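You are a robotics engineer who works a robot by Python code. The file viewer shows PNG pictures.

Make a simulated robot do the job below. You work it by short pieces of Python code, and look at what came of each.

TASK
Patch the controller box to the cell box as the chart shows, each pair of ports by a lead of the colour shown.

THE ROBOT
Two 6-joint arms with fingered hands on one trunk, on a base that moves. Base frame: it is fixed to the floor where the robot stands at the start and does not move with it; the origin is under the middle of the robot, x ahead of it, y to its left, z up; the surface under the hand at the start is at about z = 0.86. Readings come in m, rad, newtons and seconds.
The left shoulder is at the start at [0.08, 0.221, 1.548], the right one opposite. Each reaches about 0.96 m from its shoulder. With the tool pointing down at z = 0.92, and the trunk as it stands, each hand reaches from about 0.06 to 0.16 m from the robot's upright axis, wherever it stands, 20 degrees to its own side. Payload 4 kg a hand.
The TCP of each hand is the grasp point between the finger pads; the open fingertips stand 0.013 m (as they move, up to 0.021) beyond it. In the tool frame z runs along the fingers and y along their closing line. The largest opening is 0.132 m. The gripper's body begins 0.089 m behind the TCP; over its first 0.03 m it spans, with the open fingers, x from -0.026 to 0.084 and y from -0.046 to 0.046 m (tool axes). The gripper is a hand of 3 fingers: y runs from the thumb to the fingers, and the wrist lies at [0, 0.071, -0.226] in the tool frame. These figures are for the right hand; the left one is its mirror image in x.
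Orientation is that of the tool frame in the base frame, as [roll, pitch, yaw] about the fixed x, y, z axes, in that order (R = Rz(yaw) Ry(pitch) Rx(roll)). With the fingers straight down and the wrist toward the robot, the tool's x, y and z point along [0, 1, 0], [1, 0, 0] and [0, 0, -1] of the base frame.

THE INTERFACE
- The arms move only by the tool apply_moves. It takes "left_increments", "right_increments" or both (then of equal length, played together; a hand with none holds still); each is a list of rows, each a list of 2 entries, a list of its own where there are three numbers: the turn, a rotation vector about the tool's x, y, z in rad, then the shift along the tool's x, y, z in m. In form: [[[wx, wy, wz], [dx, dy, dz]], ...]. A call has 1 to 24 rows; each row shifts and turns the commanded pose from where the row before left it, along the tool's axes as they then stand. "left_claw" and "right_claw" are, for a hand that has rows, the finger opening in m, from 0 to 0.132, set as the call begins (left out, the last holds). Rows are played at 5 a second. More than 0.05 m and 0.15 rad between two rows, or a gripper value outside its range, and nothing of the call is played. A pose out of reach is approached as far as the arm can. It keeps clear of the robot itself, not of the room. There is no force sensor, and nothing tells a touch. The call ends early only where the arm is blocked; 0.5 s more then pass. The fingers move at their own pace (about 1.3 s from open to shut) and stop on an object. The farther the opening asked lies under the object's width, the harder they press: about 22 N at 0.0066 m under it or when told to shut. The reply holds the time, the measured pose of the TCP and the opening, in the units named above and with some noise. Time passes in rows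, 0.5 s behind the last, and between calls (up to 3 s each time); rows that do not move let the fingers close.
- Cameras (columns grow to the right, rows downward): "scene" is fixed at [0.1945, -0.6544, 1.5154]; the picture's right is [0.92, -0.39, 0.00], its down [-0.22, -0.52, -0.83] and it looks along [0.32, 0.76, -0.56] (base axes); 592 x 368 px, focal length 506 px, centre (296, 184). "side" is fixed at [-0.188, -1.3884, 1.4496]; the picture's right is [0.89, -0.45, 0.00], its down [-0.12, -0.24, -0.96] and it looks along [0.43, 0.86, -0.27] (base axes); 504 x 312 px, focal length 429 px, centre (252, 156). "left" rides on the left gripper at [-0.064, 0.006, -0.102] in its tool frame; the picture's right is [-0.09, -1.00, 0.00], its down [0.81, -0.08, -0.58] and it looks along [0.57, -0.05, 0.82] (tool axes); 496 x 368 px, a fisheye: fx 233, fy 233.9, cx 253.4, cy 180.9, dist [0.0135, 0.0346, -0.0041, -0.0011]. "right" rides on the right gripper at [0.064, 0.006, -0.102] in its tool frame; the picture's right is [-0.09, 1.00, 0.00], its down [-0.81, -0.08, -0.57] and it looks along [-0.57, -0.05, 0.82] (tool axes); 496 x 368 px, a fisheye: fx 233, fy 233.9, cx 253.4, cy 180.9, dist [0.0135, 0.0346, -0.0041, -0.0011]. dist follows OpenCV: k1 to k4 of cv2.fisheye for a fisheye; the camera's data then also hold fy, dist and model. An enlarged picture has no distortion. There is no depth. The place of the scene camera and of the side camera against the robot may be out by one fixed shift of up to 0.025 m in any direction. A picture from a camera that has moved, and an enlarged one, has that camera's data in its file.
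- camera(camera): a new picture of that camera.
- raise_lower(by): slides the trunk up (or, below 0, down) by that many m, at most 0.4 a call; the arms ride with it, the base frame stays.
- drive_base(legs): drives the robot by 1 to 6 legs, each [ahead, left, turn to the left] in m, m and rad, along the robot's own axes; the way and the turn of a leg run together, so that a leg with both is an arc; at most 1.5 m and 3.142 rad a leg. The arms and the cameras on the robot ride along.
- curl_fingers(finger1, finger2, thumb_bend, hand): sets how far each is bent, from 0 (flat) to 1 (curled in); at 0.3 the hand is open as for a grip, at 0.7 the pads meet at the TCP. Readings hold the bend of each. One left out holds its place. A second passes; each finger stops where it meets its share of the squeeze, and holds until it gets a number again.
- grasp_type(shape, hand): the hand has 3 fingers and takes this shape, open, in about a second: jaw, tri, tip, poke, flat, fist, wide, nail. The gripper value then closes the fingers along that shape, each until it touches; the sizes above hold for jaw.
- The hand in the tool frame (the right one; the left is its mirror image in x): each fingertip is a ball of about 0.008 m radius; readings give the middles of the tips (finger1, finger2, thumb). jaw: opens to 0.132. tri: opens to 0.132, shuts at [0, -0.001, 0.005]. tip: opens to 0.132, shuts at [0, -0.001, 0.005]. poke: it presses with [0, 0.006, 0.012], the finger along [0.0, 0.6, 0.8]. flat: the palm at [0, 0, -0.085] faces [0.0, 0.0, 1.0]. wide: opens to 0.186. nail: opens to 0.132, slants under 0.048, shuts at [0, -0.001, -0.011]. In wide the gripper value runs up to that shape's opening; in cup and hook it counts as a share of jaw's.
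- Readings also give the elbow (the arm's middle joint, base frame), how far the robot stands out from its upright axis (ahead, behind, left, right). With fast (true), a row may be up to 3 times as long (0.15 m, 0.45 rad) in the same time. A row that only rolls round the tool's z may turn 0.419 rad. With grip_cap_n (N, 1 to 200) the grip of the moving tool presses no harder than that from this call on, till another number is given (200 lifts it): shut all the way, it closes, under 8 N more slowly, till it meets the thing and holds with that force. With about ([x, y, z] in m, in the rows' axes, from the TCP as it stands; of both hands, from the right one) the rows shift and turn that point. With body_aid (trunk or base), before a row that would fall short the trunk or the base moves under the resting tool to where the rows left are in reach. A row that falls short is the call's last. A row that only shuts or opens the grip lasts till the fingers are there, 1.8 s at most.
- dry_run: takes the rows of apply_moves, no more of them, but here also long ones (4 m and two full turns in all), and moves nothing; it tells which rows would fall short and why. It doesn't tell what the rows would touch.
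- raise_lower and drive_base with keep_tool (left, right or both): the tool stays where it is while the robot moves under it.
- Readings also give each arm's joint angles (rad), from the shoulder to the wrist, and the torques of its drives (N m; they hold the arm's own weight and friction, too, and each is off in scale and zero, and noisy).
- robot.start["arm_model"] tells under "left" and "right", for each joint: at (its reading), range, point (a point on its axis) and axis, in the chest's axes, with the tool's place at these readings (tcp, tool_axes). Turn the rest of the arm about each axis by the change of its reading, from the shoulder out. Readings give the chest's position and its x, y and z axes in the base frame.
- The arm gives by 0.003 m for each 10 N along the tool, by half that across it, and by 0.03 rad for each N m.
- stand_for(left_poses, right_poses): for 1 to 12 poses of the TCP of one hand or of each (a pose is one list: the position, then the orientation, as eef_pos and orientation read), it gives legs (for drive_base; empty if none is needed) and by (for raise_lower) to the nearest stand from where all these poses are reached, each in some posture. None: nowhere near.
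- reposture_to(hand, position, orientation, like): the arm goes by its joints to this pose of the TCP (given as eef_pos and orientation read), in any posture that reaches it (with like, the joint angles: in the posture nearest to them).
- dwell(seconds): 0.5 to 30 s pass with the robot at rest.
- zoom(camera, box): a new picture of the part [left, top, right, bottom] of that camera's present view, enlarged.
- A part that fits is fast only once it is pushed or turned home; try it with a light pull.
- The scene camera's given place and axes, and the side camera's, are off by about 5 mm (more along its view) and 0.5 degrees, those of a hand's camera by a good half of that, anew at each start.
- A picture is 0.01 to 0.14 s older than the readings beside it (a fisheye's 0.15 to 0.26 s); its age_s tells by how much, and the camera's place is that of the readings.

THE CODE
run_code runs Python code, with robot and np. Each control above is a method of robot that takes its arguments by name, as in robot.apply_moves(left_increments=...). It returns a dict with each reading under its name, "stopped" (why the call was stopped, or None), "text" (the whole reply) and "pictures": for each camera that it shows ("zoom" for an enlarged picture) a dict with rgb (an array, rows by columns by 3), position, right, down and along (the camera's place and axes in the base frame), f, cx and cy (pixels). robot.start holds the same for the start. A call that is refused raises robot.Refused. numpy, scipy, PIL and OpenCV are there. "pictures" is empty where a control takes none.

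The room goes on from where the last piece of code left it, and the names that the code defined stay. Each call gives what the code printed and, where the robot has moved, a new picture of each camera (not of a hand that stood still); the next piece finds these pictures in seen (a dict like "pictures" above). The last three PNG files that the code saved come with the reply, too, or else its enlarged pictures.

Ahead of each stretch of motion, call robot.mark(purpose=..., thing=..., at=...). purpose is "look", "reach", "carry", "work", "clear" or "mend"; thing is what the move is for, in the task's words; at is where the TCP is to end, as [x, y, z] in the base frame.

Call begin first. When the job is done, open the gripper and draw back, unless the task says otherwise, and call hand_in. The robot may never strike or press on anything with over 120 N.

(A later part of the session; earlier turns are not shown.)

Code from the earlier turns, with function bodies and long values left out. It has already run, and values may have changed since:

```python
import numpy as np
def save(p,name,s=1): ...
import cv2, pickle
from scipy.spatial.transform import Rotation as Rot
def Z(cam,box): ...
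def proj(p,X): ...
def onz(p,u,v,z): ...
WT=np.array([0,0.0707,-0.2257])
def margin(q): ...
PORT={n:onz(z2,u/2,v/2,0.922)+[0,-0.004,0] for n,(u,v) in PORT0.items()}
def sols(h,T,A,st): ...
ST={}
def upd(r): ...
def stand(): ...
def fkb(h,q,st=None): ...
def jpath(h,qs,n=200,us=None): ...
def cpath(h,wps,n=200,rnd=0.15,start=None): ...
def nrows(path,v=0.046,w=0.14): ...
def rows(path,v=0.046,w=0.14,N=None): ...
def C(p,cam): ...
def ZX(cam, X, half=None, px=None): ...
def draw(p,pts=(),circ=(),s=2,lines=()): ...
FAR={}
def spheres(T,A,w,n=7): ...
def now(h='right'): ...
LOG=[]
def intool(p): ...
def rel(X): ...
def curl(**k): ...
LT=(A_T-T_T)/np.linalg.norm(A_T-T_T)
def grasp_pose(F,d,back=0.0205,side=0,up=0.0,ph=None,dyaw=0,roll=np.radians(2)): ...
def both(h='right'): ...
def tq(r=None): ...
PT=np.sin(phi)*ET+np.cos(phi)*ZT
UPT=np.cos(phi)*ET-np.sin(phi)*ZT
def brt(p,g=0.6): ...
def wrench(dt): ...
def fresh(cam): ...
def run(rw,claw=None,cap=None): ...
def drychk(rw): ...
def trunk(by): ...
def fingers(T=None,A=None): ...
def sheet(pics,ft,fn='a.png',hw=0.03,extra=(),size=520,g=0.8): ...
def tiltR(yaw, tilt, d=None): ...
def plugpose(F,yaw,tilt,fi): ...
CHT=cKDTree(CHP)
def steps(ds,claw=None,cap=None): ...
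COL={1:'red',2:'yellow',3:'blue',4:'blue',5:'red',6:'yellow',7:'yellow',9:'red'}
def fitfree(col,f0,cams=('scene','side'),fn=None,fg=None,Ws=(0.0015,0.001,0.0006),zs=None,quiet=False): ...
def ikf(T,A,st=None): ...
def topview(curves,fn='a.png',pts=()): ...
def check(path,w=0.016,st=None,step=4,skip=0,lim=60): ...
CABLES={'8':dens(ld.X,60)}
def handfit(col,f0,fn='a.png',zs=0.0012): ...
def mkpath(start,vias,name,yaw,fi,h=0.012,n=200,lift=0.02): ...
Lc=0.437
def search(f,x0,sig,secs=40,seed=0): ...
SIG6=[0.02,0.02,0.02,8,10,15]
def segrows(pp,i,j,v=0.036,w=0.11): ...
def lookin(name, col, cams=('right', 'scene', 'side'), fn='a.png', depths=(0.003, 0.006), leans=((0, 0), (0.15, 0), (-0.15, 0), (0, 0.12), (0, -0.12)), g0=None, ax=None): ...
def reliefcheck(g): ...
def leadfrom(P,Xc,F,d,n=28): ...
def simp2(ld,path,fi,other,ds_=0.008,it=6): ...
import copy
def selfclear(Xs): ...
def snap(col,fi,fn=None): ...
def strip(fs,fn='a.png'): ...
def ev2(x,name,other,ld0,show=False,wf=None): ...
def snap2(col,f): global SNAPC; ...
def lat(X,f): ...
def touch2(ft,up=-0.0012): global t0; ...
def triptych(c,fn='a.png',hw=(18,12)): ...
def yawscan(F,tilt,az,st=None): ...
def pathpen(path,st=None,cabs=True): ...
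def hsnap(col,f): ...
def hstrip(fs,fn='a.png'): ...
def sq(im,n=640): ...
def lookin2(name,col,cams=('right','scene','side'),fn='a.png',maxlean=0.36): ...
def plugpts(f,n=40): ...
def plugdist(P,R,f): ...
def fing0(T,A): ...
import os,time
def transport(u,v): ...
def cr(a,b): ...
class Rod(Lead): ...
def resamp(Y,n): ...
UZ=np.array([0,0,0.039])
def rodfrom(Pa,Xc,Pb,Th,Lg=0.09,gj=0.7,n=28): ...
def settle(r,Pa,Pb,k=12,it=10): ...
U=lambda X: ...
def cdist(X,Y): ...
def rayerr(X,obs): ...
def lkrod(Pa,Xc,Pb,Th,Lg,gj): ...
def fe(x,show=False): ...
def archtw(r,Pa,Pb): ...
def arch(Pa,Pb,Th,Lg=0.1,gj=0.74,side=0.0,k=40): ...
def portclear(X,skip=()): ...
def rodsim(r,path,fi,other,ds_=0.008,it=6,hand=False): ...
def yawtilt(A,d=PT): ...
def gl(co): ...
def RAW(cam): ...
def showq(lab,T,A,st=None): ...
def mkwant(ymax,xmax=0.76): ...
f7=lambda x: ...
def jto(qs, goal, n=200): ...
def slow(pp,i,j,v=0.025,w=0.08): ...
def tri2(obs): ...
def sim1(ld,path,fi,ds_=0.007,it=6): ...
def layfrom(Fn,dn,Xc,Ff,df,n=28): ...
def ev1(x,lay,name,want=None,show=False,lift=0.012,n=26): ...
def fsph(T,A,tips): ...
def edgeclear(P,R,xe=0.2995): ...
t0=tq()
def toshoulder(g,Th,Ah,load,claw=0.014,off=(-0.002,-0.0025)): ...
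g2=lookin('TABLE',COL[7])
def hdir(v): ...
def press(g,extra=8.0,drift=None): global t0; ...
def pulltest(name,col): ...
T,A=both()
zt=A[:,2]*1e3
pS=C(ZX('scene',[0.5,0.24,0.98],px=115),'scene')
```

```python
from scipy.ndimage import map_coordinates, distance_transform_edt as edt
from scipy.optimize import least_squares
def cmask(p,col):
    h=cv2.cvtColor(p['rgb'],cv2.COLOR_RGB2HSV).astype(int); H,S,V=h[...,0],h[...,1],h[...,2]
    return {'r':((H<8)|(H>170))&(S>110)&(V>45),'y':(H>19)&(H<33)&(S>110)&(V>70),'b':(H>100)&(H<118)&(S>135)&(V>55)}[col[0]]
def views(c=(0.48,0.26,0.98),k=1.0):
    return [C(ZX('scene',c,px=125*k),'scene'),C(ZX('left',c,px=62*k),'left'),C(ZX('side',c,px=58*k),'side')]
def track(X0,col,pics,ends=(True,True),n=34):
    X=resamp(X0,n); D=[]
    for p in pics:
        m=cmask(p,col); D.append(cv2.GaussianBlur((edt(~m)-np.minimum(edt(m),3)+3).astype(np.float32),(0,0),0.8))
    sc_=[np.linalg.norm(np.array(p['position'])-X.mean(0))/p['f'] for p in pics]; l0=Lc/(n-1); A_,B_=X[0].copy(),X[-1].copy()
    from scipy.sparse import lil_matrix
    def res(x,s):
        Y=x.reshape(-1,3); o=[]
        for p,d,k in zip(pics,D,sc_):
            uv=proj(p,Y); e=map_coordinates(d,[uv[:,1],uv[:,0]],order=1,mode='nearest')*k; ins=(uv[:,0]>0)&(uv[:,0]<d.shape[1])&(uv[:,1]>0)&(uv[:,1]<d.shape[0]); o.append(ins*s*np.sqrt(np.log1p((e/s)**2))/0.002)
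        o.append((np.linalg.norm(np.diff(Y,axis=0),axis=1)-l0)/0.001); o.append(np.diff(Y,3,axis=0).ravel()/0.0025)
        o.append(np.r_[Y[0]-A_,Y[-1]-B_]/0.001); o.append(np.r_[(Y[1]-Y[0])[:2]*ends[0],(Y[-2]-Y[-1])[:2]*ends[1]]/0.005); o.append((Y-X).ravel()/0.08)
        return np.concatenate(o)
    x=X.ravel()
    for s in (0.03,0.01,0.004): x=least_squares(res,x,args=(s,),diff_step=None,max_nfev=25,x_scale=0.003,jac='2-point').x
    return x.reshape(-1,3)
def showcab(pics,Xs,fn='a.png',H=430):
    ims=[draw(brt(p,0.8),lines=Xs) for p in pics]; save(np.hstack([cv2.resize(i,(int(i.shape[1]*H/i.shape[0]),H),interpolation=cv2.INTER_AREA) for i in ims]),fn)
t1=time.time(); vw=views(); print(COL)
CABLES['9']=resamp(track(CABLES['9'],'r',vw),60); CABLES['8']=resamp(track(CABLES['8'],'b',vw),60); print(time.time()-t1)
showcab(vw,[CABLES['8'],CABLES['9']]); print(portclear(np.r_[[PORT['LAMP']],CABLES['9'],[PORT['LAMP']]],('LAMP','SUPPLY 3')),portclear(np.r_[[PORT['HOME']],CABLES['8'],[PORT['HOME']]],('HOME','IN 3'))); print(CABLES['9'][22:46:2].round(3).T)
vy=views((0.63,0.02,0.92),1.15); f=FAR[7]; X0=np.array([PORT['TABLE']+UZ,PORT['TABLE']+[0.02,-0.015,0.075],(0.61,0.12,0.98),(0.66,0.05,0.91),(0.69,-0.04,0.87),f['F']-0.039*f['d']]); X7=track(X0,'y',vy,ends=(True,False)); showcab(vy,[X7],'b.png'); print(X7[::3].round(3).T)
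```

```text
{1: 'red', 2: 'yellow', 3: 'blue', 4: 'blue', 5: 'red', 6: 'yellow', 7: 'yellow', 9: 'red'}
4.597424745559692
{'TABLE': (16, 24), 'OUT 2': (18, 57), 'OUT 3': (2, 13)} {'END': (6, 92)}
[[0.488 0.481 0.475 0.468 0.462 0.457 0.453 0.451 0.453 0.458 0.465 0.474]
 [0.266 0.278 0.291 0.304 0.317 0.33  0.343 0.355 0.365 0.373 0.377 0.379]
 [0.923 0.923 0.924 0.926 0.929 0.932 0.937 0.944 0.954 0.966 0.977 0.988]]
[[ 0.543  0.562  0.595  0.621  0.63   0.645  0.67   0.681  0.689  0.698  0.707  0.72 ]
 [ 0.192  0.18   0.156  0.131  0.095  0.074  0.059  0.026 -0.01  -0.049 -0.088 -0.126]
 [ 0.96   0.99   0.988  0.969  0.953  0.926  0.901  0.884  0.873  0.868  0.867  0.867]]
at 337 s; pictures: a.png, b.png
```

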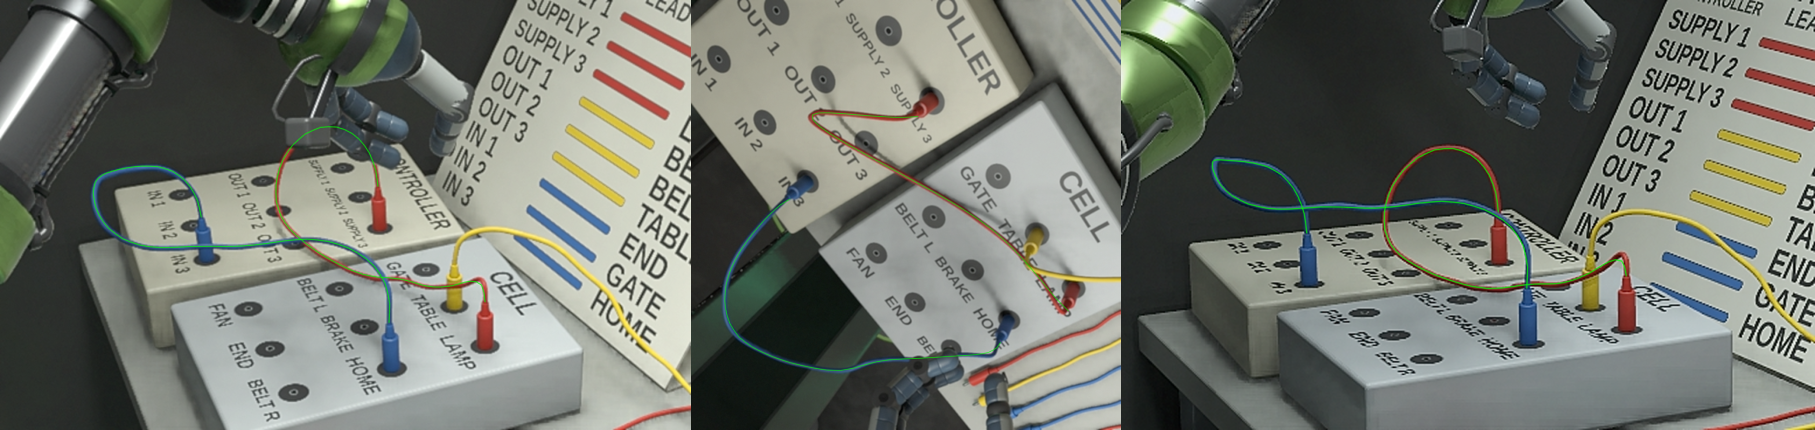

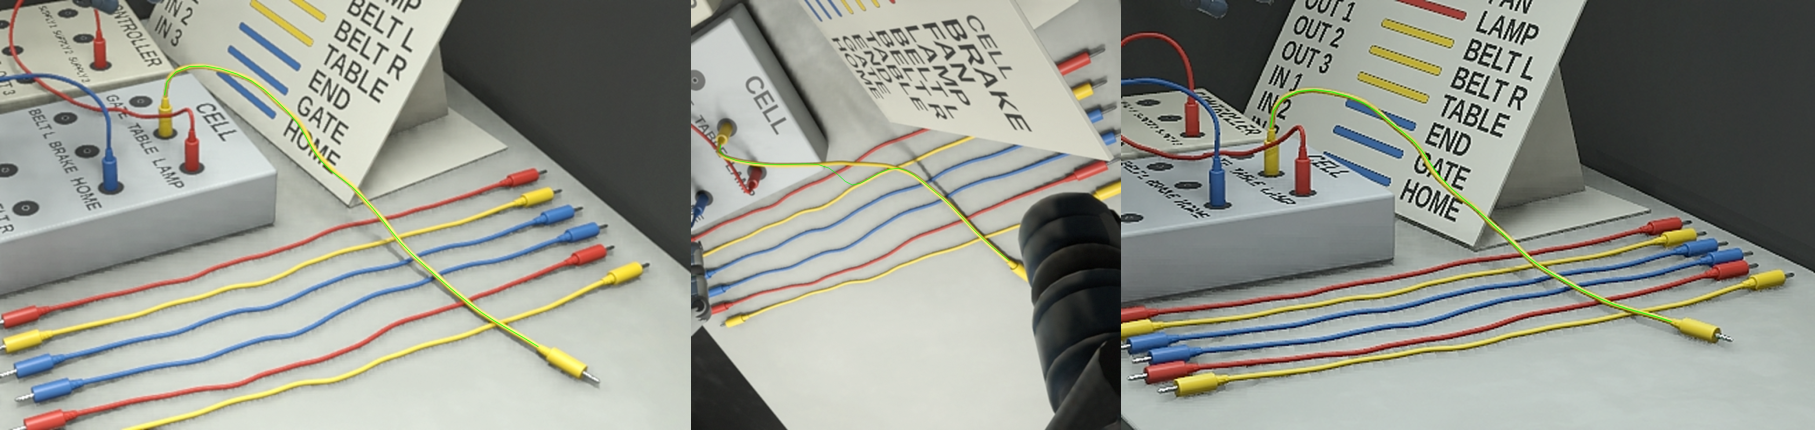

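```python
CABLES['7']=resamp(X7,60)
tB=np.array(ST['right_fingertips'][0]); Asw=tiltR(35,0,PT)
def atB(p): return np.array(p)-Asw@tB,Asw
T,A=both()
pa=cpath('right',[atB((0.484,0.312,1.02)),atB((0.482,0.319,0.9312))],start=(T,A),rnd=0.25); print(check(pa,w=0.02))
pb=cpath('right',[atB((0.446,0.319,0.9308))],start=pa[-1]); print(check(pb,w=0.02))
for t,a in (pa[120],pa[150],pa[175],pa[-1],pb[-1]):
    P,R=fingers(t,a); d=np.linalg.norm(P[:,None]-resamp(CABLES['9'],200)[None],axis=2).min(1)-R-0.00175; print((t+a@tB).round(3),[round(d[i*24:(i+1)*24].min()*1e3) for i in range(3)])
```

```text
margin (0.43, 0, 3) body 0.12 dq 0.02 rows 7 qend [-0.87  0.19  1.49  2.32  1.22  1.66] {'cell': (20, 'T0', 199), 'ctrl': (2, 'B0', 199), 'cab8': (32, 'cam', 196), 'cab9': (7, 'B0', 199)}
margin (0.54, 16, 4) body 0.15 dq 0.00 rows 1 qend [-0.94  0.13  1.57  2.31  1.28  1.69] {'cell': (20, 'T0', 0), 'ctrl': (2, 'B0', 199), 'cab8': (22, 'B2', 199), 'cab9': (-5, 'B0', 112)}
[0.484 0.3   1.018] [57, 41, 58]
[0.483 0.313 0.99 ] [44, 24, 32]
[0.483 0.317 0.961] [27, 28, 20]
[0.482 0.319 0.931] [3, 16, 21]
[0.446 0.319 0.931] [4, -4, 12]
at 337 s; pictures: none, as the robot has not moved
```

```python
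robot.mark(purpose='work',thing='red lead, drawn off the OUT 3 port',at=pb[-1][0].tolist())
pc=cpath('right',[atB((0.460,0.319,0.934))],start=pb[-1])
rw=segrows(pa,0,199,v=0.04,w=0.12)+rows(pb,0.011,0.1)+rows(pc,N=1); print(len(rw)); t0=tq()
run(rw); print(wrench(tq()-t0).round(1))
vw=views(); X9n=track(CABLES['9'],'r',vw); showcab(vw,[X9n]); print(portclear(np.r_[[PORT['LAMP']],X9n,[PORT['LAMP']]],('LAMP','SUPPLY 3')))
```

```text
16
[-0.4  0.1 -2.4]
{'TABLE': (21, 26), 'BELT L': (5, 3), 'OUT 3': (4, 5)}
at 341 s; pictures: scene, right, side, a.png
```

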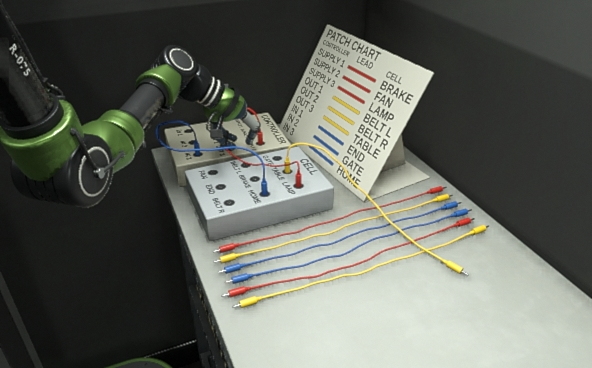

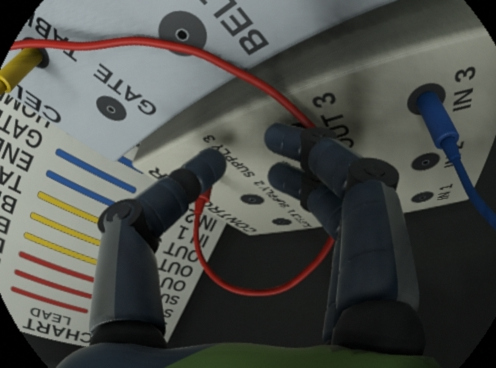

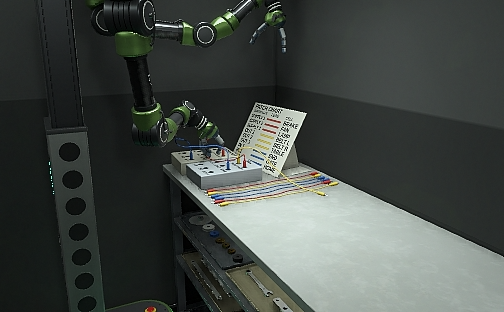

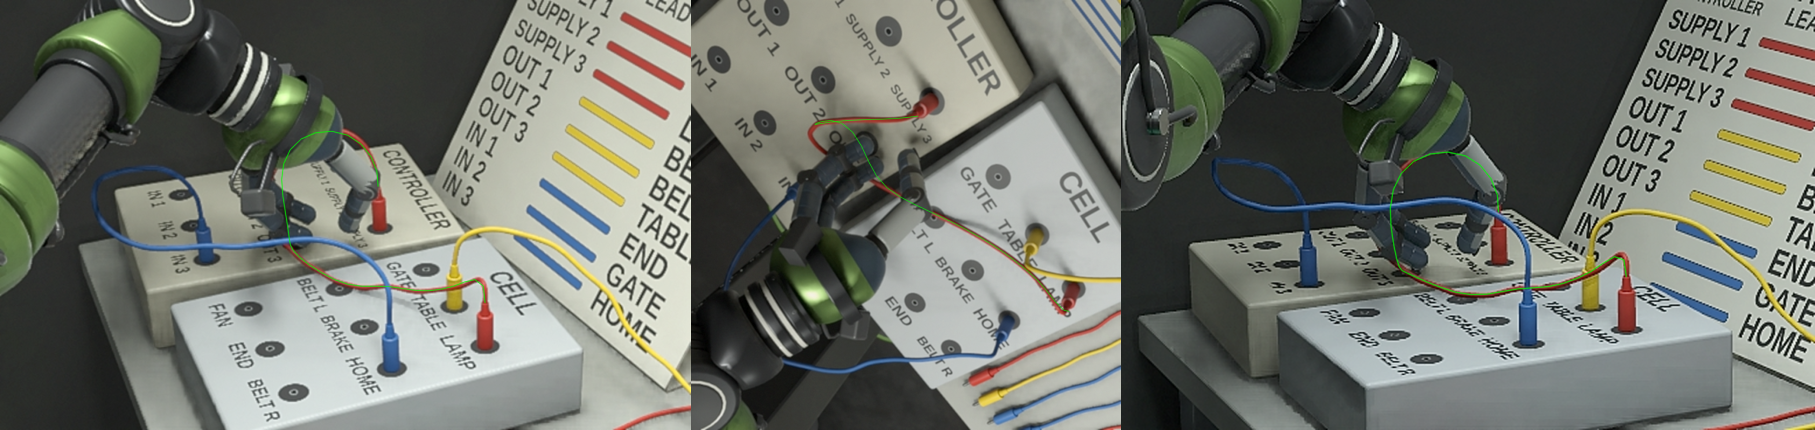

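```python
ph_=C(Z('right',[130,0,400,200]),'right'); pl_=C(ZX('left',(0.465,0.29,0.925),px=28),'left')
for p in (ph_,pl_): pass
uvh=np.array([(150,42),(200,53),(240,73),(275,95),(300,115),(312,127)]); pr=fresh('right')
Xh=np.array([onz(pr,*u,0.9225) for u in uvh]); print(Xh.round(3)); T,A=both(); print('B',(T+A@np.array(ST['right_fingertips'][0])).round(3))
save(np.hstack([cv2.resize(brt(p,0.75)['rgb'],(int(p['rgb'].shape[1]*560/p['rgb'].shape[0]),560)) for p in (ph_,pl_)]),'a.png')
```

```text
[[0.485 0.246 0.922]
 [0.471 0.266 0.922]
 [0.463 0.285 0.922]
 [0.456 0.304 0.922]
 [0.452 0.322 0.922]
 [0.45  0.333 0.922]]
B [0.461 0.318 0.935]
at 341 s; pictures: a.png
```

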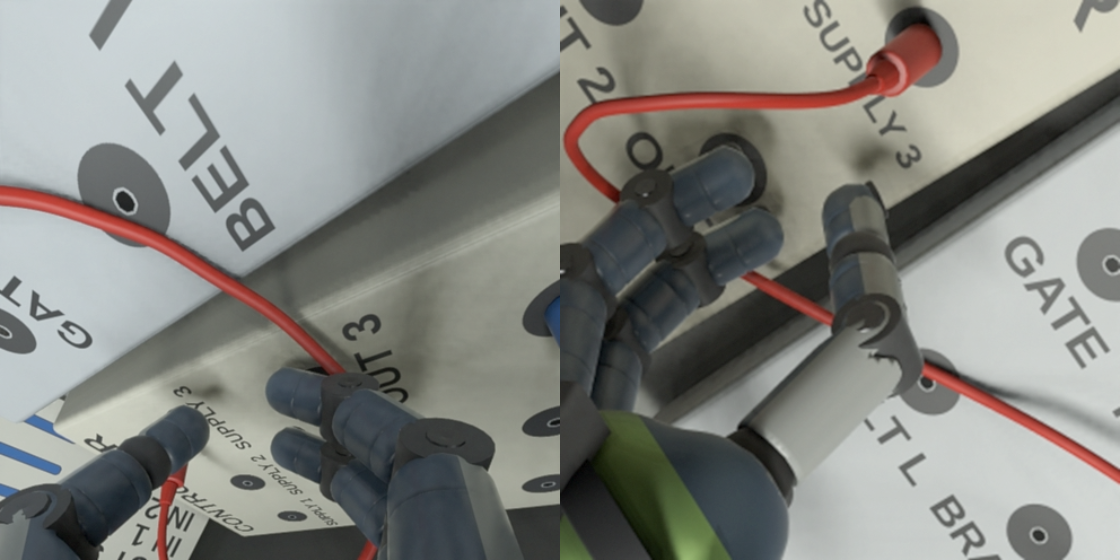

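```python
BR=-1; PK=dict(back=0.0148,side=0.0,ph=np.radians(27),dyaw=0,roll=np.radians(1.5)); f=FAR[7]
start=grasp_pose(f['F'],f['d'],up=0,**PK); showq('pick',*start); fi=dict(F=start[1].T@(f['F']-start[0]),d=start[1].T@f['d'])
cab7=CABLES.pop('7')
def rodlay(P,Xc,f,Lg=0.105,gj=1.1):
    r=Rod(np.r_[[P],resamp(np.r_[[P+UZ],Xc,[f['F']-0.039*f['d']]],26),[f['F']]],Lg=Lg,wp=0.3,mu=0.6,L=Lc).setup(gj)
    for i in range(6): r.step({0:P,1:P+UZ,-1:f['F'],-2:f['F']-0.039*f['d']})
    return r
def ev2(x,name,other,r0,show=False,wf=None,n=24,lift=0.008):
    vias=x[:-1].reshape(-1,6); pp=mkpath(start,vias,name,x[-1],fi,n=n,lift=lift); pen=pathpen(pp)
    if pen>40 and not show: return 150+pen
    r=copy.deepcopy(r0); m,Xs=rodsim(r,pp+[plugpose(PORT[name],x[-1],0,fi)],fi,PORT[other])
    touch=np.mean(np.maximum(0,3-m[:,2]))*1.5+np.maximum(0,22-selfclear(Xs)).max()*0.3; low=max(0,0.975-r.X[3:-3,2].min())*200+(wf(r.X) if wf else 0)
    c=np.mean((m[:,0]**2+0.3*m[:,1]**2+(m[:,3]*0.045)**2*0.5)**3)**(1/6)+pen+touch+low+0.25*nrows(pp)
    if show:
        print('cost %.1f pen %.1f touch %.1f low %.1f rows %d'%(c,pen,touch,low,nrows(pp)))
        for nm,rw_ in zip(('Mp','My','cl','Tw'),m.T): print('',nm,rw_.round(0).astype(int))
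        print(vias.round(2),x[-1].round(0),'arch twist %.0f'%archtw(r,PORT[other],PORT[name])[0],portclear(r.X,(name,other))); return Xs
    return c
r0=rodlay(PORT['TABLE'],X7[2:-2],f)
xb=np.r_[np.ravel([(0.72,-0.14,0.95,115,72,115),(0.63,0.02,1.09,135,55,135),(0.53,0.2,1.11,150,30,160),(0.47,0.32,1.05,165,10,180)]),168]; sg=np.r_[np.tile(SIG6,4),6]
xb=search(lambda x:ev2(x,'OUT 3','TABLE',r0),xb,sg,secs=55,seed=2); Xs=ev2(xb,'OUT 3','TABLE',r0,True)
topview([(X,(int(255*i/25),0,int(255-255*i/25))) for i,X in enumerate(Xs) if i%3==0])
```

```text
pick                   
evals 243 cost 37.2
cost 37.2 pen 20.0 touch 0.0 low 0.0 rows 20
 Mp [ 6 10 12 12 11 10  7  4  5  5  5  5  5  4  3  3  3  4  6  7  9 13 15 15 13]
 My [  0  -3  -4  -5  -5  -4  -3   4  11  12  13  14  14  13  12   9   2  -7 -12 -13 -12 -11 -10 -11 -12]
 cl [23 33 34 33 33 34 34 34 39 39 39 40 40 39 39 38 36 32 31 31 31 32 33 33 32]
 Tw [  0  12  20  21  13   4  -8 -35 -48 -49 -46 -41 -36 -29 -18  -4  15  32  46  63  79  91 104 125 145]
[[  0.78  -0.14   0.98 122.03  56.04 125.99]
 [  0.68   0.04   1.03 156.17  42.33 171.04]
 [  0.54   0.26   0.99 184.26   0.18  99.6 ]
 [  0.54   0.31   0.99 186.77  13.63 236.57]] 186.0 arch twist 270 {'FAN': (12, 66), 'IN 3': (1, 106)}
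at 341 s; pictures: a.png
```

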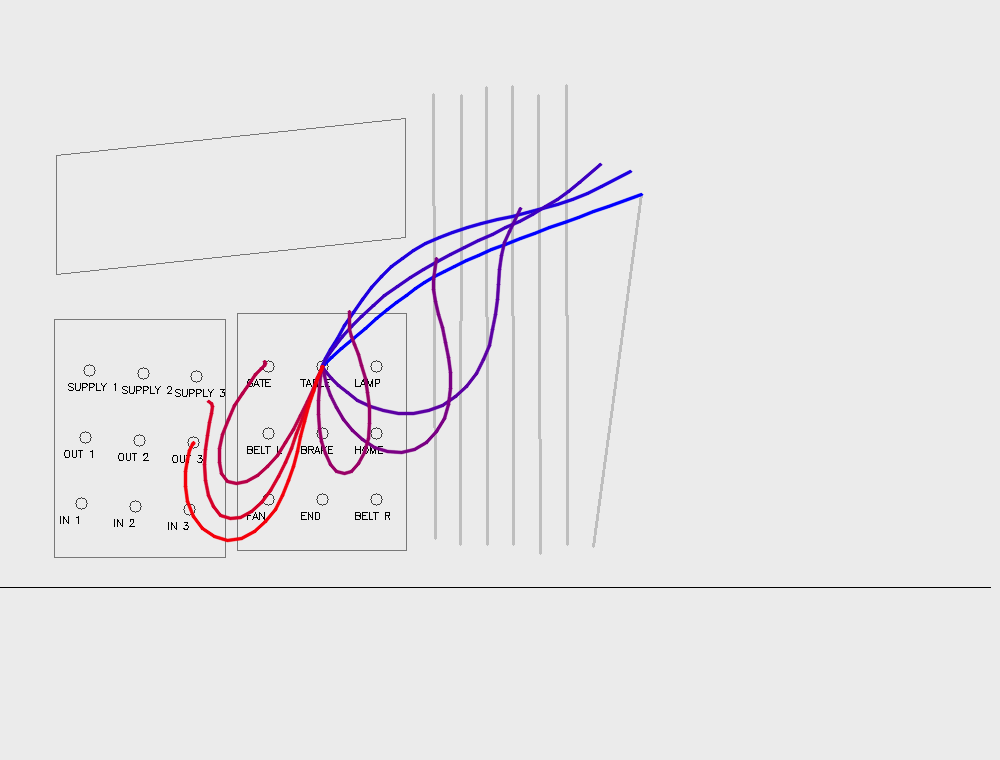

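```python
import contextlib
@contextlib.contextmanager
def chest(z):
    old=list(ST['chest position']); ST['chest position']=[old[0],old[1],z]
    try: yield
    finally: ST['chest position']=old
def under(Xs):
    Y=np.concatenate(list(CABLES.values()))[::2]; o=[]
    for X in Xs:
        Z_=X[4:-3]; Z_=np.r_[Z_,(Z_[1:]+Z_[:-1])/2]; h=np.linalg.norm(Z_[:,None,:2]-Y[None,:,:2],axis=2); dz=Y[None,:,2]+0.008-Z_[:,None,2]; o.append(max(0,(dz-np.maximum(h-0.008,0)*2).max()))
    return np.array(o)*1e3
def ev2(x,name,other,r0,show=False,wf=None,n=24,lift=0.008):
    vias=x[:-1].reshape(-1,6); pp=mkpath(start,vias,name,x[-1],fi,n=n,lift=lift); pen=pathpen(pp)
    if pen>40 and not show: return 150+pen
    r=copy.deepcopy(r0); m,Xs=rodsim(r,pp+[plugpose(PORT[name],x[-1],0,fi)],fi,PORT[other]); un=under(Xs)
    touch=np.mean(np.maximum(0,3-m[:,2]))*1.5+np.maximum(0,22-selfclear(Xs)).max()*0.3+0.15*un[:-5].max(); low=max(0,0.975-r.X[3:-3,2].min())*200+(wf(r.X) if wf else 0)
    c=np.mean((m[:,0]**2+0.3*m[:,1]**2+(m[:,3]*0.045)**2*0.5)**3)**(1/6)+pen+touch+low+0.25*nrows(pp)
    if show:
        print('cost %.1f pen %.1f touch %.1f low %.1f rows %d'%(c,pen,touch,low,nrows(pp)))
        for nm,rw_ in zip(('Mp','My','cl','Tw','un'),list(m.T)+[un]): print('',nm,rw_.round(0).astype(int))
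        print(vias.round(2),x[-1].round(0),'arch twist %.0f'%archtw(r,PORT[other],PORT[name])[0],portclear(r.X,(name,other))); return Xs
    return c
for z in (1.47,1.45,1.43):
    with chest(z): showq('pick %.2f'%z,*start)
xb=np.r_[np.ravel([(0.76,-0.14,0.98,122,56,126),(0.66,0.04,1.1,150,42,165),(0.55,0.22,1.1,172,20,190),(0.49,0.32,1.03,178,12,220)]),178]
with chest(1.445):
    xb=search(lambda x:ev2(x,'OUT 3','TABLE',r0),xb,sg,secs=55,seed=3); Xs=ev2(xb,'OUT 3','TABLE',r0,True)
    print(check(mkpath(start,xb[:-1].reshape(-1,6),'OUT 3',xb[-1],fi,lift=0.008),w=0.012))
```

```text
pick 1.47              F [-0.12  0.58  0.57  2.1   0.53 -0.22] m0.22 b0.34  N [-0.12  0.58  0.57 -1.04 -0.53  2.92] m0.08 b0.34
pick 1.45              F [-0.12  0.53  0.73  2.24  0.59 -0.39] m0.38 b0.32  N [-0.12  0.53  0.73 -0.9  -0.59  2.75] m0.25 b0.32
pick 1.43              F [-0.12  0.49  0.85  2.33  0.65 -0.5 ] m0.50 b0.31  N [-0.12  0.49  0.85 -0.81 -0.65  2.64] m0.36 b0.31
evals 178 cost 16.8
cost 16.8 pen 0.0 touch 0.0 low 0.0 rows 24
 Mp [ 6 11 12 11 10  8  7  7  5  4  3  3  4  5  6  8  9  9  7  6  7 10 12 11  9]
 My [  0  -3  -6  -7  -8  -6  -4   0   4   8  11  12  12  11   8   5   0  -5 -10 -12 -13 -13 -13 -13 -15]
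 cl [23 33 33 33 33 33 34 35 37 38 38 39 39 39 38 37 36 34 32 31 31 31 32 31 31]
 Tw [  0  20  33  35  28  16   2  -7 -14 -19 -22 -19 -13  -3  10  26  44  65  92 111 116 111 114 130 149]
 un [0 0 0 0 0 0 0 0 0 0 0 0 0 0 0 0 0 0 0 0 0 0 0 0 0]
[[  0.74  -0.1    0.98 110.67  28.47 130.1 ]
 [  0.66   0.08   1.08 147.23  44.38 168.99]
 [  0.59   0.24   1.07 162.45  29.51 204.24]
 [  0.6    0.36   0.98 187.62  23.88 225.75]] 201.0 arch twist 255 {'BRAKE': (16, 86), 'FAN': (19, 78), 'IN 3': (5, 112)}
unreachable at 168
at 341 s; pictures: none, as the robot has not moved
```

```python
xn=np.r_[np.ravel([(0.74,-0.11,0.98,115,45,126),(0.66,0.06,1.09,147,42,165),(0.56,0.22,1.09,165,24,195),(0.49,0.32,1.02,176,12,220)]),176]
with chest(1.445):
    fb=lambda x:ev2(x,'OUT 3','TABLE',r0)+0.15*np.sum(((x-xn)/sg)**2)+0.5*max(0,x[-1]-178)
    xb=search(fb,xn,sg,secs=40,seed=4); Xs=ev2(xb,'OUT 3','TABLE',r0,True)
    print(check(mkpath(start,xb[:-1].reshape(-1,6),'OUT 3',xb[-1],fi,lift=0.008),w=0.012))
CABLES['7']=cab7
T,A=both(); hi=grasp_pose(f['F'],f['d'],up=0.017+0.054,**PK); showq('high hover',*hi)
qN=[q for q in sols('right',*hi,stand()) if q[5]<0][0]; q1=ikf(T+[0.008,0,0.06],A); q2=ikf(T+[0.01,-0.03,0.14],A); print(np.round(ST['right_joint angles'],2),q1.round(2),q2.round(2),qN.round(2))
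```

```text
evals 134 cost 19.5
cost 19.0 pen 0.0 touch 0.0 low 0.0 rows 20
 Mp [ 6 10 12 12 11  9  8  5  1  1  2  2  3  4  6  8 10 13 14 15 16 17 18 17 15]
 My [  0  -3  -6  -8  -9  -9  -8  -7  -2  10  13  13  13  11   9   7   4   2  -1  -4  -7  -8  -7  -8 -10]
 cl [23 33 33 33 32 32 32 32 28 33 37 38 38 39 38 38 37 36 36 35 34 34 35 34 34]
 Tw [  0  18  32  37  34  25  14   2 -18 -37 -35 -27 -17  -8   0   8  17  26  35  46  62  79  98 121 141]
 un [0 0 0 0 0 0 0 0 0 0 0 0 0 0 0 0 0 0 0 0 0 0 0 0 5]
[[  0.74  -0.11   0.97 117.4   48.12 121.79]
 [  0.67   0.07   1.09 145.75  49.91 167.85]
 [  0.56   0.23   1.08 165.13  23.43 195.59]
 [  0.51   0.31   1.01 179.45   9.52 222.44]] 175.0 arch twist 281 {'FAN': (6, 57), 'IN 3': (2, 103)}
margin (0.12, 160, 5) body 0.29 dq 0.14 rows 21 qend [-0.57  0.67  0.95  0.95 -1.74  2.06] {'cell': (39, 'B0', 199), 'ctrl': (21, 'B0', 199), 'table': (0, 'T0', 0), 'leftarm': (50, 'wrist', 176), 'cab9': (2, 'T1', 199)}
high hover             F [-0.12  0.49  0.86  2.34  0.65 -0.51] m0.51 b0.31  N [-0.12  0.49  0.86 -0.8  -0.65  2.63] m0.37 b0.31
[-0.92  0.14  0.    1.57  2.31  1.27  1.67] [-0.9   0.18  0.    1.69  2.35  1.36  1.53] [-0.85  0.19  0.    1.92  2.4   1.51  1.33] [-0.12  0.49  0.    0.86 -0.8  -0.65  2.63]
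at 341 s; pictures: none, as the robot has not moved
```

```python
def tracej(path,k=11):
    for i in np.linspace(0,len(path)-1,k).astype(int):
        t,a=path[i]; print(i,t.round(3),'z',a[:,2].round(2),'W',(t+a@WT).round(2))
pt_=jto([q1,q2,qN],hi); print(check(pt_,w=0.016)); tracej(pt_); print(nrows(pt_))
```

```text
margin (0.37, 199, 6) body 0.16 dq 0.20 rows 32 qend [-0.12  0.49  0.86 -0.8  -0.65  2.63] {'cell': (23, 'B0', 0), 'ctrl': (6, 'B0', 0), 'face': (-1, 'T2', 180), 'cab8': (26, 'cam', 0), 'cab9': (-1, 'B0', 0)}
0 [0.479 0.317 0.948] z [ 0.32  0.28 -0.9 ] W [0.35 0.29 1.14]
19 [0.493 0.303 1.05 ] z [ 0.32  0.27 -0.91] W [0.36 0.28 1.24]
39 [0.508 0.274 1.091] z [ 0.35  0.27 -0.9 ] W [0.37 0.25 1.28]
59 [0.548 0.24  1.11 ] z [ 0.45  0.2  -0.87] W [0.39 0.24 1.29]
79 [0.6   0.189 1.144] z [ 0.61  0.08 -0.79] W [0.42 0.22 1.29]
99 [0.653 0.128 1.195] z [ 0.77 -0.12 -0.63] W [0.45 0.2  1.29]
119 [0.698 0.077 1.262] z [ 0.88 -0.31 -0.36] W [0.49 0.18 1.28]
139 [0.739 0.067 1.312] z [ 0.93 -0.36 -0.07] W [0.53 0.15 1.26]
159 [0.795 0.09  1.274] z [ 0.97 -0.26 -0.03] W [0.57 0.12 1.22]
179 [0.829 0.044 1.102] z [ 0.86 -0.36 -0.37] W [0.6  0.07 1.16]
199 [ 0.73  -0.147  0.947] z [ 0.28 -0.85 -0.45] W [0.61 0.01 1.08]
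32
at 341 s; pictures: none, as the robot has not moved
```

```python
def clearq(path,i0=0,i1=None):
    c=9; X=np.concatenate(list(CABLES.values()))[::2]
    for t,a in path[i0:i1]:
        P,R,N=spheres(t,a,0.016,3); c=min(c,(CHT.query(P)[0]-R).min(),(np.linalg.norm(P[:,None]-X[None],axis=2).min(1)-R).min()+0.025,(P[:,2]-R).min()-0.86,0.915-(P[:,0]+R).max())
    return c
def flipcost(x,pre,qe,show=False):
    qs=pre+[np.insert(v,2,0) for v in x.reshape(-1,6)]+[qe]; p=jpath('right',qs,40); Ts=np.array([t for t,_ in p]); ln=np.linalg.norm(np.diff(Ts,axis=0),axis=1).sum(); rot=sum(Rot.from_matrix(p[i][1].T@p[i+1][1]).magnitude() for i in range(39))
    c=clearq(p,8,38); lim=sum(max(0,0.1-margin(q)) for q in qs)
    if show: print('len %.2f rot %.2f clear %.3f'%(ln,rot,c)); return qs
    return ln/0.046+rot/0.14+max(0,0.055-c)*600+lim*100
x0=np.r_[[-0.25,0.35,1.45,2.3,0.8,0.4],[-0.1,0.5,1.1,0.8,0.0,1.3]]
xf=search(lambda x:flipcost(x,[q1,q2],qN),x0,np.tile([0.06,0.06,0.1,0.2,0.1,0.2],2),secs=25); qs=flipcost(xf,[q1,q2],qN,True); print(np.round(qs,2))
pt_=jto(qs,hi); print(check(pt_,w=0.016,skip=30)); tracej(pt_); print(nrows(pt_))
```

```text
evals 2126 cost 33.8
len 0.76 rot 2.40 clear 0.055
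[[-0.9   0.18  0.    1.69  2.35  1.36  1.53]
 [-0.85  0.19  0.    1.92  2.4   1.51  1.33]
 [-0.19  0.25  0.    1.31  2.2   0.3   0.43]
 [-0.02  0.47  0.    0.87  0.   -0.1   2.14]
 [-0.12  0.49  0.    0.86 -0.8  -0.65  2.63]]
margin (0.37, 199, 6) body 0.18 dq 0.28 rows 23 qend [-0.12  0.49  0.86 -0.8  -0.65  2.63] {'table': (55, 'A0', 188), 'face': (55, 'T0', 72), 'cab7': (46, 'B0', 52)}
0 [0.479 0.317 0.948] z [ 0.32  0.28 -0.9 ] W [0.35 0.29 1.14]
19 [0.493 0.297 1.074] z [ 0.33  0.29 -0.9 ] W [0.36 0.27 1.27]
39 [0.541 0.235 1.075] z [ 0.34  0.13 -0.93] W [0.4  0.23 1.27]
59 [0.641 0.132 1.046] z [ 0.45 -0.12 -0.88] W [0.48 0.17 1.21]
79 [0.717 0.025 1.012] z [ 0.58 -0.31 -0.75] W [0.53 0.08 1.14]
99 [ 0.744 -0.032  0.98 ] z [ 0.63 -0.38 -0.68] W [0.55 0.03 1.1 ]
119 [ 0.764 -0.069  0.965] z [ 0.65 -0.43 -0.62] W [ 0.56 -0.    1.07]
139 [ 0.787 -0.094  0.961] z [ 0.67 -0.46 -0.58] W [ 0.58 -0.03  1.06]
159 [ 0.801 -0.107  0.953] z [ 0.66 -0.49 -0.58] W [ 0.6  -0.04  1.06]
179 [ 0.788 -0.123  0.94 ] z [ 0.55 -0.59 -0.59] W [ 0.61 -0.04  1.07]
199 [ 0.73  -0.147  0.947] z [ 0.28 -0.85 -0.45] W [0.61 0.01 1.08]
23
at 341 s; pictures: none, as the robot has not moved
```

```python
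qa=np.array([-0.08,0.3,0,1.25,2.2,0.35,0.25])
pl=[fkb('right',qa+u*(qN-qa))[:2] for u in np.linspace(0,1,30)]; print('flip clear %.3f'%clearq(pl)); tracej(pl,6)
ga=fkb('right',qa)[:2]; pt_=jto([q1,q2,np.array([-0.45,0.22,0,1.72,2.35,1.05,0.85]),qa],ga); print(check(pt_,w=0.016,skip=30))
rw=segrows(pt_,0,199,v=0.046,w=0.14); print(len(rw))
if clearq(pl)>0.04 and drychk(rw):
    robot.mark(purpose='reach',thing='yellow lead, far plug',at=grasp_pose(f['F'],f['d'],**PK)[0].tolist())
    run(rw,claw=0.0125,cap=10)
    vw=views(); X9n=track(CABLES['9'],'r',vw); showcab(vw,[X9n]); print(portclear(np.r_[[PORT['LAMP']],X9n,[PORT['LAMP']]],('LAMP','SUPPLY 3')),ST['right_joint angles'])
```

```text
flip clear 0.050
0 [ 0.747 -0.115  0.993] z [ 0.54 -0.55 -0.64] W [ 0.57 -0.01  1.11]
5 [ 0.781 -0.095  1.022] z [ 0.69 -0.53 -0.5 ] W [ 0.58 -0.01  1.1 ]
11 [ 0.803 -0.051  1.015] z [ 0.77 -0.42 -0.47] W [ 0.59 -0.    1.09]
17 [ 0.796 -0.036  0.967] z [ 0.71 -0.41 -0.58] W [0.59 0.   1.09]
23 [ 0.765 -0.077  0.929] z [ 0.51 -0.6  -0.62] W [0.6  0.01 1.08]
29 [ 0.73  -0.147  0.947] z [ 0.28 -0.85 -0.45] W [0.61 0.01 1.08]
margin (0.46, 40, 4) body 0.17 dq 0.04 rows 16 qend [-0.08  0.3   1.25  2.2   0.35  0.25] {'cab7': (58, 'B0', 92)}
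18
{'TABLE': (15, 18), 'BELT L': (18, 22), 'OUT 3': (18, 21)} [-0.086, 0.283, 0.0, 1.278, 2.208, 0.36, 0.243]
at 345 s; pictures: scene, right, side, a.png
```

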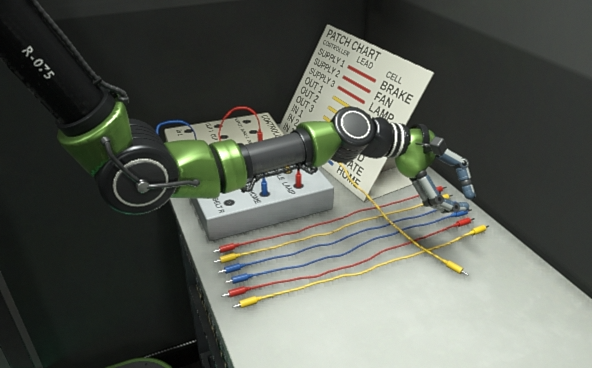

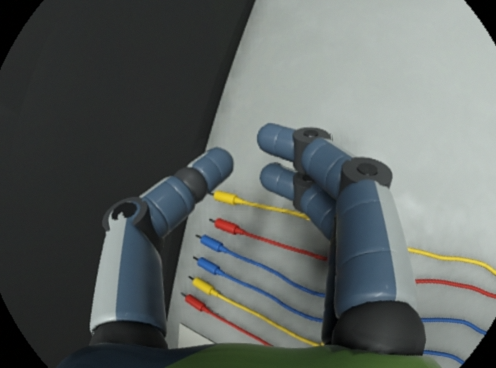

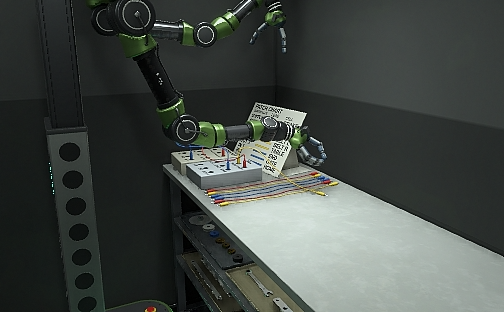

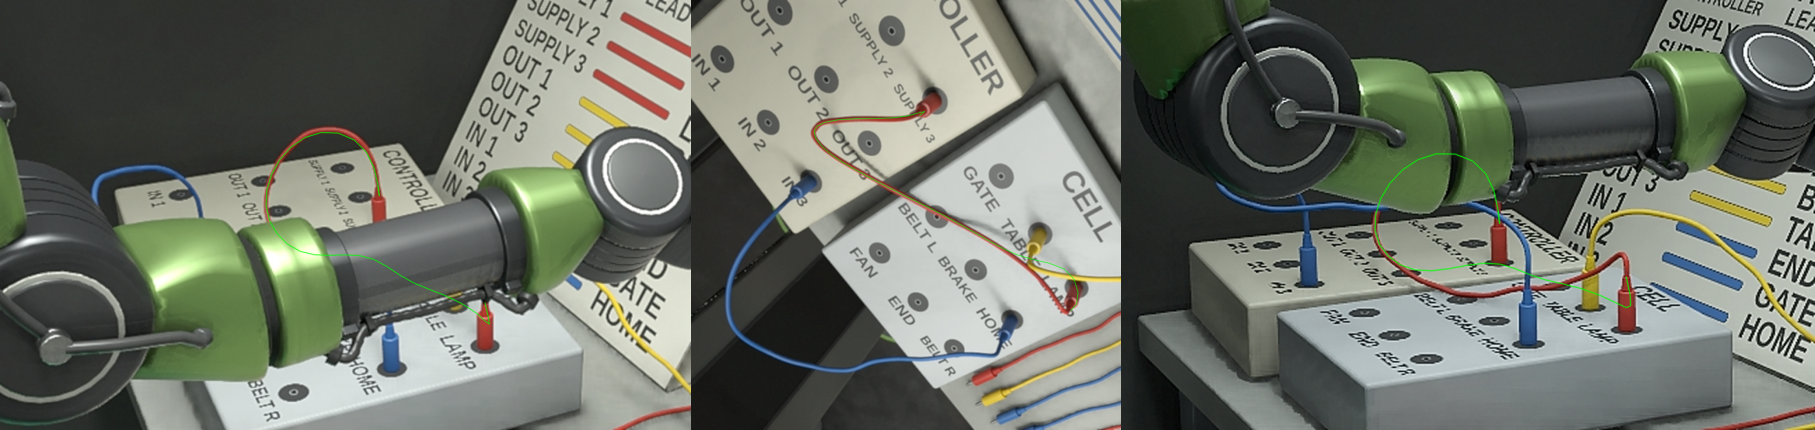

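```python
CABLES['9']=resamp(track(CABLES['9'],'r',vw[1:]),60); print(portclear(np.r_[[PORT['LAMP']],CABLES['9'],[PORT['LAMP']]],('LAMP','SUPPLY 3')))
r=upd(robot.reposture_to(hand='right',position=hi[0].tolist(),orientation=Rot.from_matrix(hi[1]).as_euler('xyz').tolist(),like=qN.tolist())); LOG.append(r); print(r['stopped'],r['right_joint angles'],r['right_eef_pos'],hi[0],r['time'],stand())
T,A=both()
if r['stopped'] is None and r['right_joint angles'][5]<0 and np.linalg.norm(T-hi[0])<0.006:
    trunk(-(T[2]-hi[0][2])-0.053); print(stand(),ST['right_eef_pos']); fh=handfit(COL[7],f)
```

```text
{'TABLE': (20, 26), 'BELT L': (7, 3), 'OUT 3': (18, 19)}
None [-0.127, 0.464, 0.0, 0.915, -0.785, -0.674, 2.609] [0.7311, -0.1459, 0.9465] [ 0.7302 -0.1468  0.9466] 349.8 (0.0053, 0.1639, 0.002, 1.4976)
(0.006, 0.165, 0.002, 1.4479) [0.7295, -0.1471, 0.8948]
plug [ 0.7335 -0.1596  0.8653] yaw -67.9 [(40, 53)] rel [ 12.73  -1.23 -21.63]
at 351 s; pictures: scene, right, left, side, a.png
```

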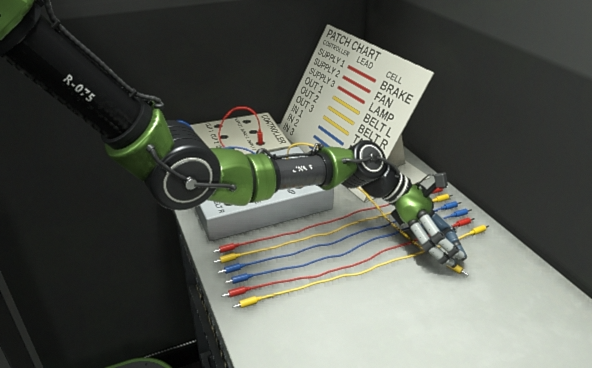

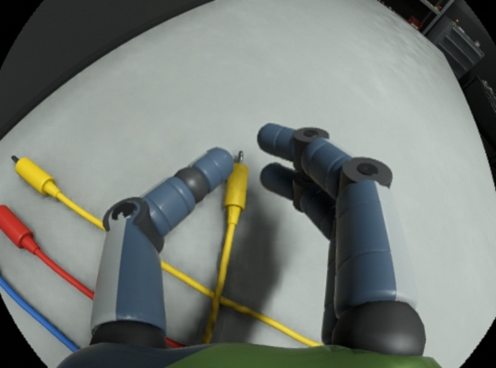

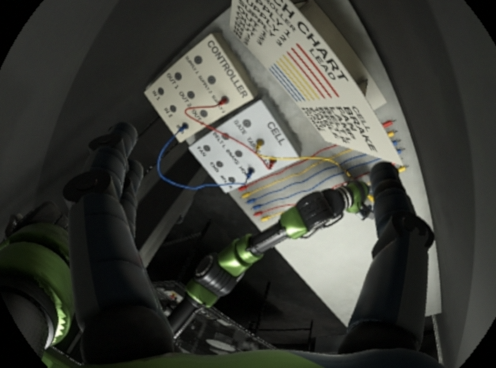

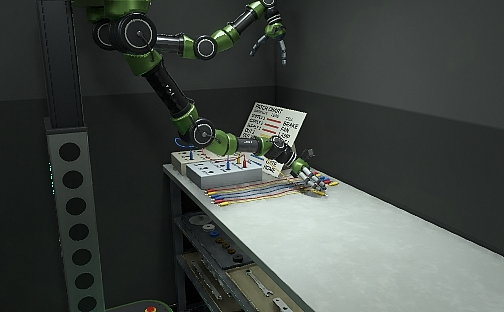

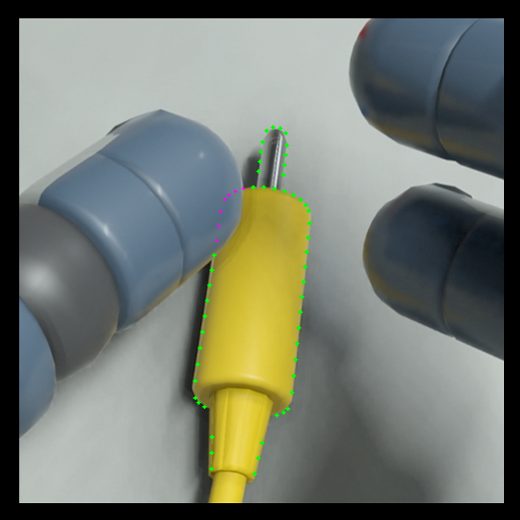

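```python
PK=dict(back=0.0148,side=-0.0006,ph=np.radians(27),dyaw=0,roll=np.radians(0.5))
def touch3(ft,up=0.0,claw=None):
    global t0
    t0=tq(); tn,an=now(); Tg,Ag=grasp_pose(ft['F'],ft['d'],up=up+ft['F'][2]-0.8662,**PK)
    p=cpath('right',[(Tg+[0,0,0.009],Ag),(Tg,Ag)],start=(tn,an)); run(rows(p,v=0.007,w=0.05),claw=claw); print('force',wrench(tq()-t0).round(1),'z',ST['right_eef_pos'][2],'cmd',Tg[2].round(4),'tips',rel(ST['right_fingertips'])[1:].round(1).tolist())
touch3(fh,up=0.0)
fh2=handfit(COL[7],fh)
```

```text
force [ 1.4 -0.   3.5] z 0.8764 cmd 0.8747 tips [[-0.5, 15.6, 0.0], [-0.1, -15.5, -0.3]]
plug [ 0.7368 -0.1592  0.8641] yaw -67.8 [(36, 55)] rel [15.11  0.01 -4.46]
at 352 s; pictures: scene, right, side, a.png
```

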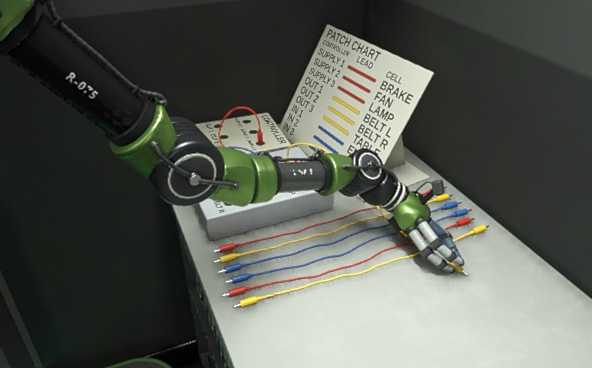

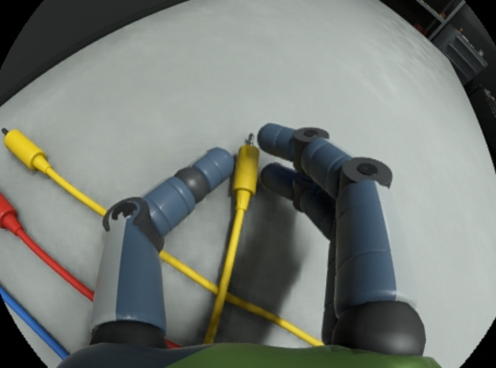

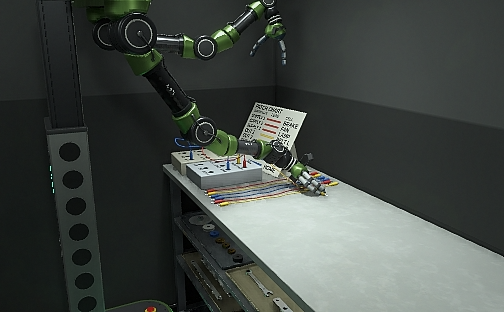

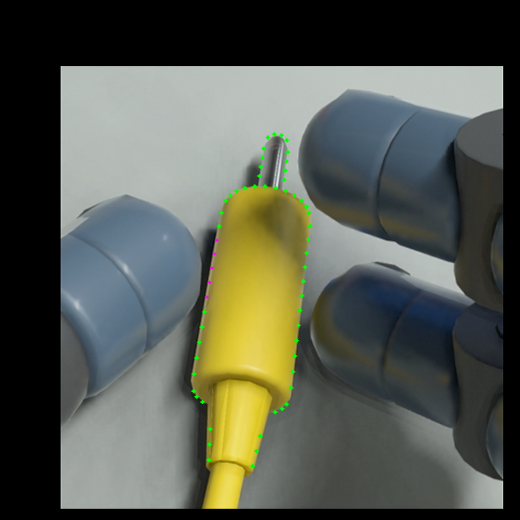

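```python
tn,an=now(); tips=np.array(ST['right_fingertips'])*1e3; P,R=fsph(tn,an,tips); zb=fh2['F'][2]-0.00615
print('bench z in hand-camera terms %.4f'%zb)
for i,nm in enumerate('BAT'): print(nm,((P[i*42:(i+1)*42:7,2]-R[i*42:(i+1)*42:7]-zb)*1e3).round(1),P[i*42+14].round(3))
print('roll %.1f pitch %.1f'%(np.degrees(np.arcsin((an@LT)[2])),np.degrees(np.arcsin((an@PT)[2]))), 'dtq',(tq()-t0).round(2))
c=fh2['F']-0.04*fh2['d']+[0,0,0.008]
i1=brt(C(ZX('side',c,px=22),'side'),0.75)['rgb']; i2=brt(C(ZX('scene',c,px=40),'scene'),0.75)['rgb']; i3=brt(Z('right',[70,130,270,290]),0.7)['rgb']
save(np.hstack([cv2.resize(i,(int(i.shape[1]*420/i.shape[0]),420),interpolation=cv2.INTER_CUBIC) for i in (i1,i2,i3)]),'a.png')
```

```text
bench z in hand-camera terms 0.8580
B [23.3 30.3 35.1 46.8 55.  63. ] [ 0.713 -0.152  0.902]
A [ 3.  10.  14.8 26.5 34.7 42.7] [ 0.7   -0.145  0.882]
T [ 1.9  2.7  2.6  7.9 10.2 23.6] [ 0.752 -0.119  0.87 ]
roll -0.4 pitch -1.9 dtq [ 0.05 -3.14 -2.06  0.78 -0.43  0.32]
at 352 s; pictures: a.png
```

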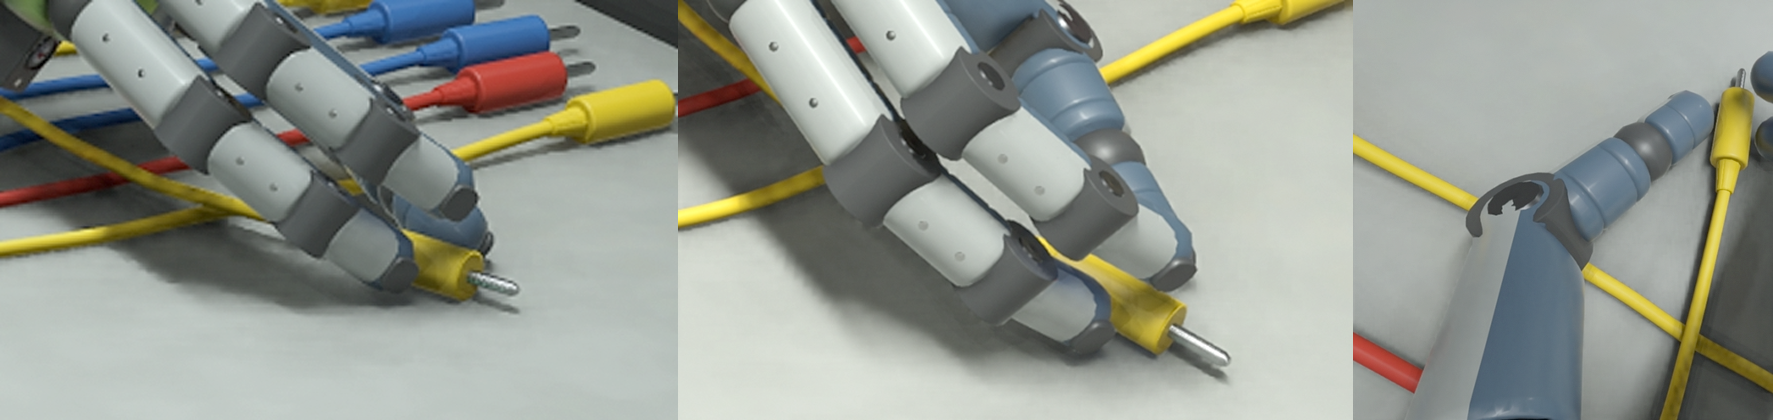

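```python
T,A=both(); pv=T+A@np.array(ST['right_fingertips'][2]); Rr=Rot.from_rotvec(fh2['d']*np.radians(2.2)).as_matrix(); T2=pv+Rr@(T-pv); A2=Rr@A
print(((T2+A2@np.array(ST['right_fingertips'][1]))-(T+A@np.array(ST['right_fingertips'][1])))*1e3)
run([[Rot.from_matrix(A.T@A2).as_rotvec().tolist(),(A.T@(T2-T)).tolist()]]); print('force',wrench(tq()-t0).round(1),rel(ST['right_fingertips'])[1:].round(1).tolist())
curl(finger2=0.705,thumb_bend=0.69); print('force',wrench(tq()-t0).round(1))
tn,an=now(); f1=hsnap(COL[7],dict(F=an.T@(fh2['F']-tn),d=an.T@fh2['d'])); sheet([intool(f1['pics'][0])],f1,'a.png',size=500)
```

```text
[ 0.014   0.0173 -1.1942]
force [ 0.5 -0.6  3.4] [[-0.5, 15.6, 0.0], [0.2, -15.2, -0.4]]
bend [0.66, 0.67, 0.66] tips rel [[11.08, 6.25, 20.59], [2.14, 13.85, -0.43], [-0.8, -13.73, 1.19]] w 0.0152
force [ 0.  -0.2  5.1]
t 354.7 F [15.2 -0.9 -2.8] lat/up [ 0.5 -1.1] off [1.1 2.9] [(37, 48)] [0.66, 0.67, 0.66] [[2.1, 13.8, -0.4], [-0.8, -13.7, 1.2]]
at 355 s; pictures: scene, side, a.png
```

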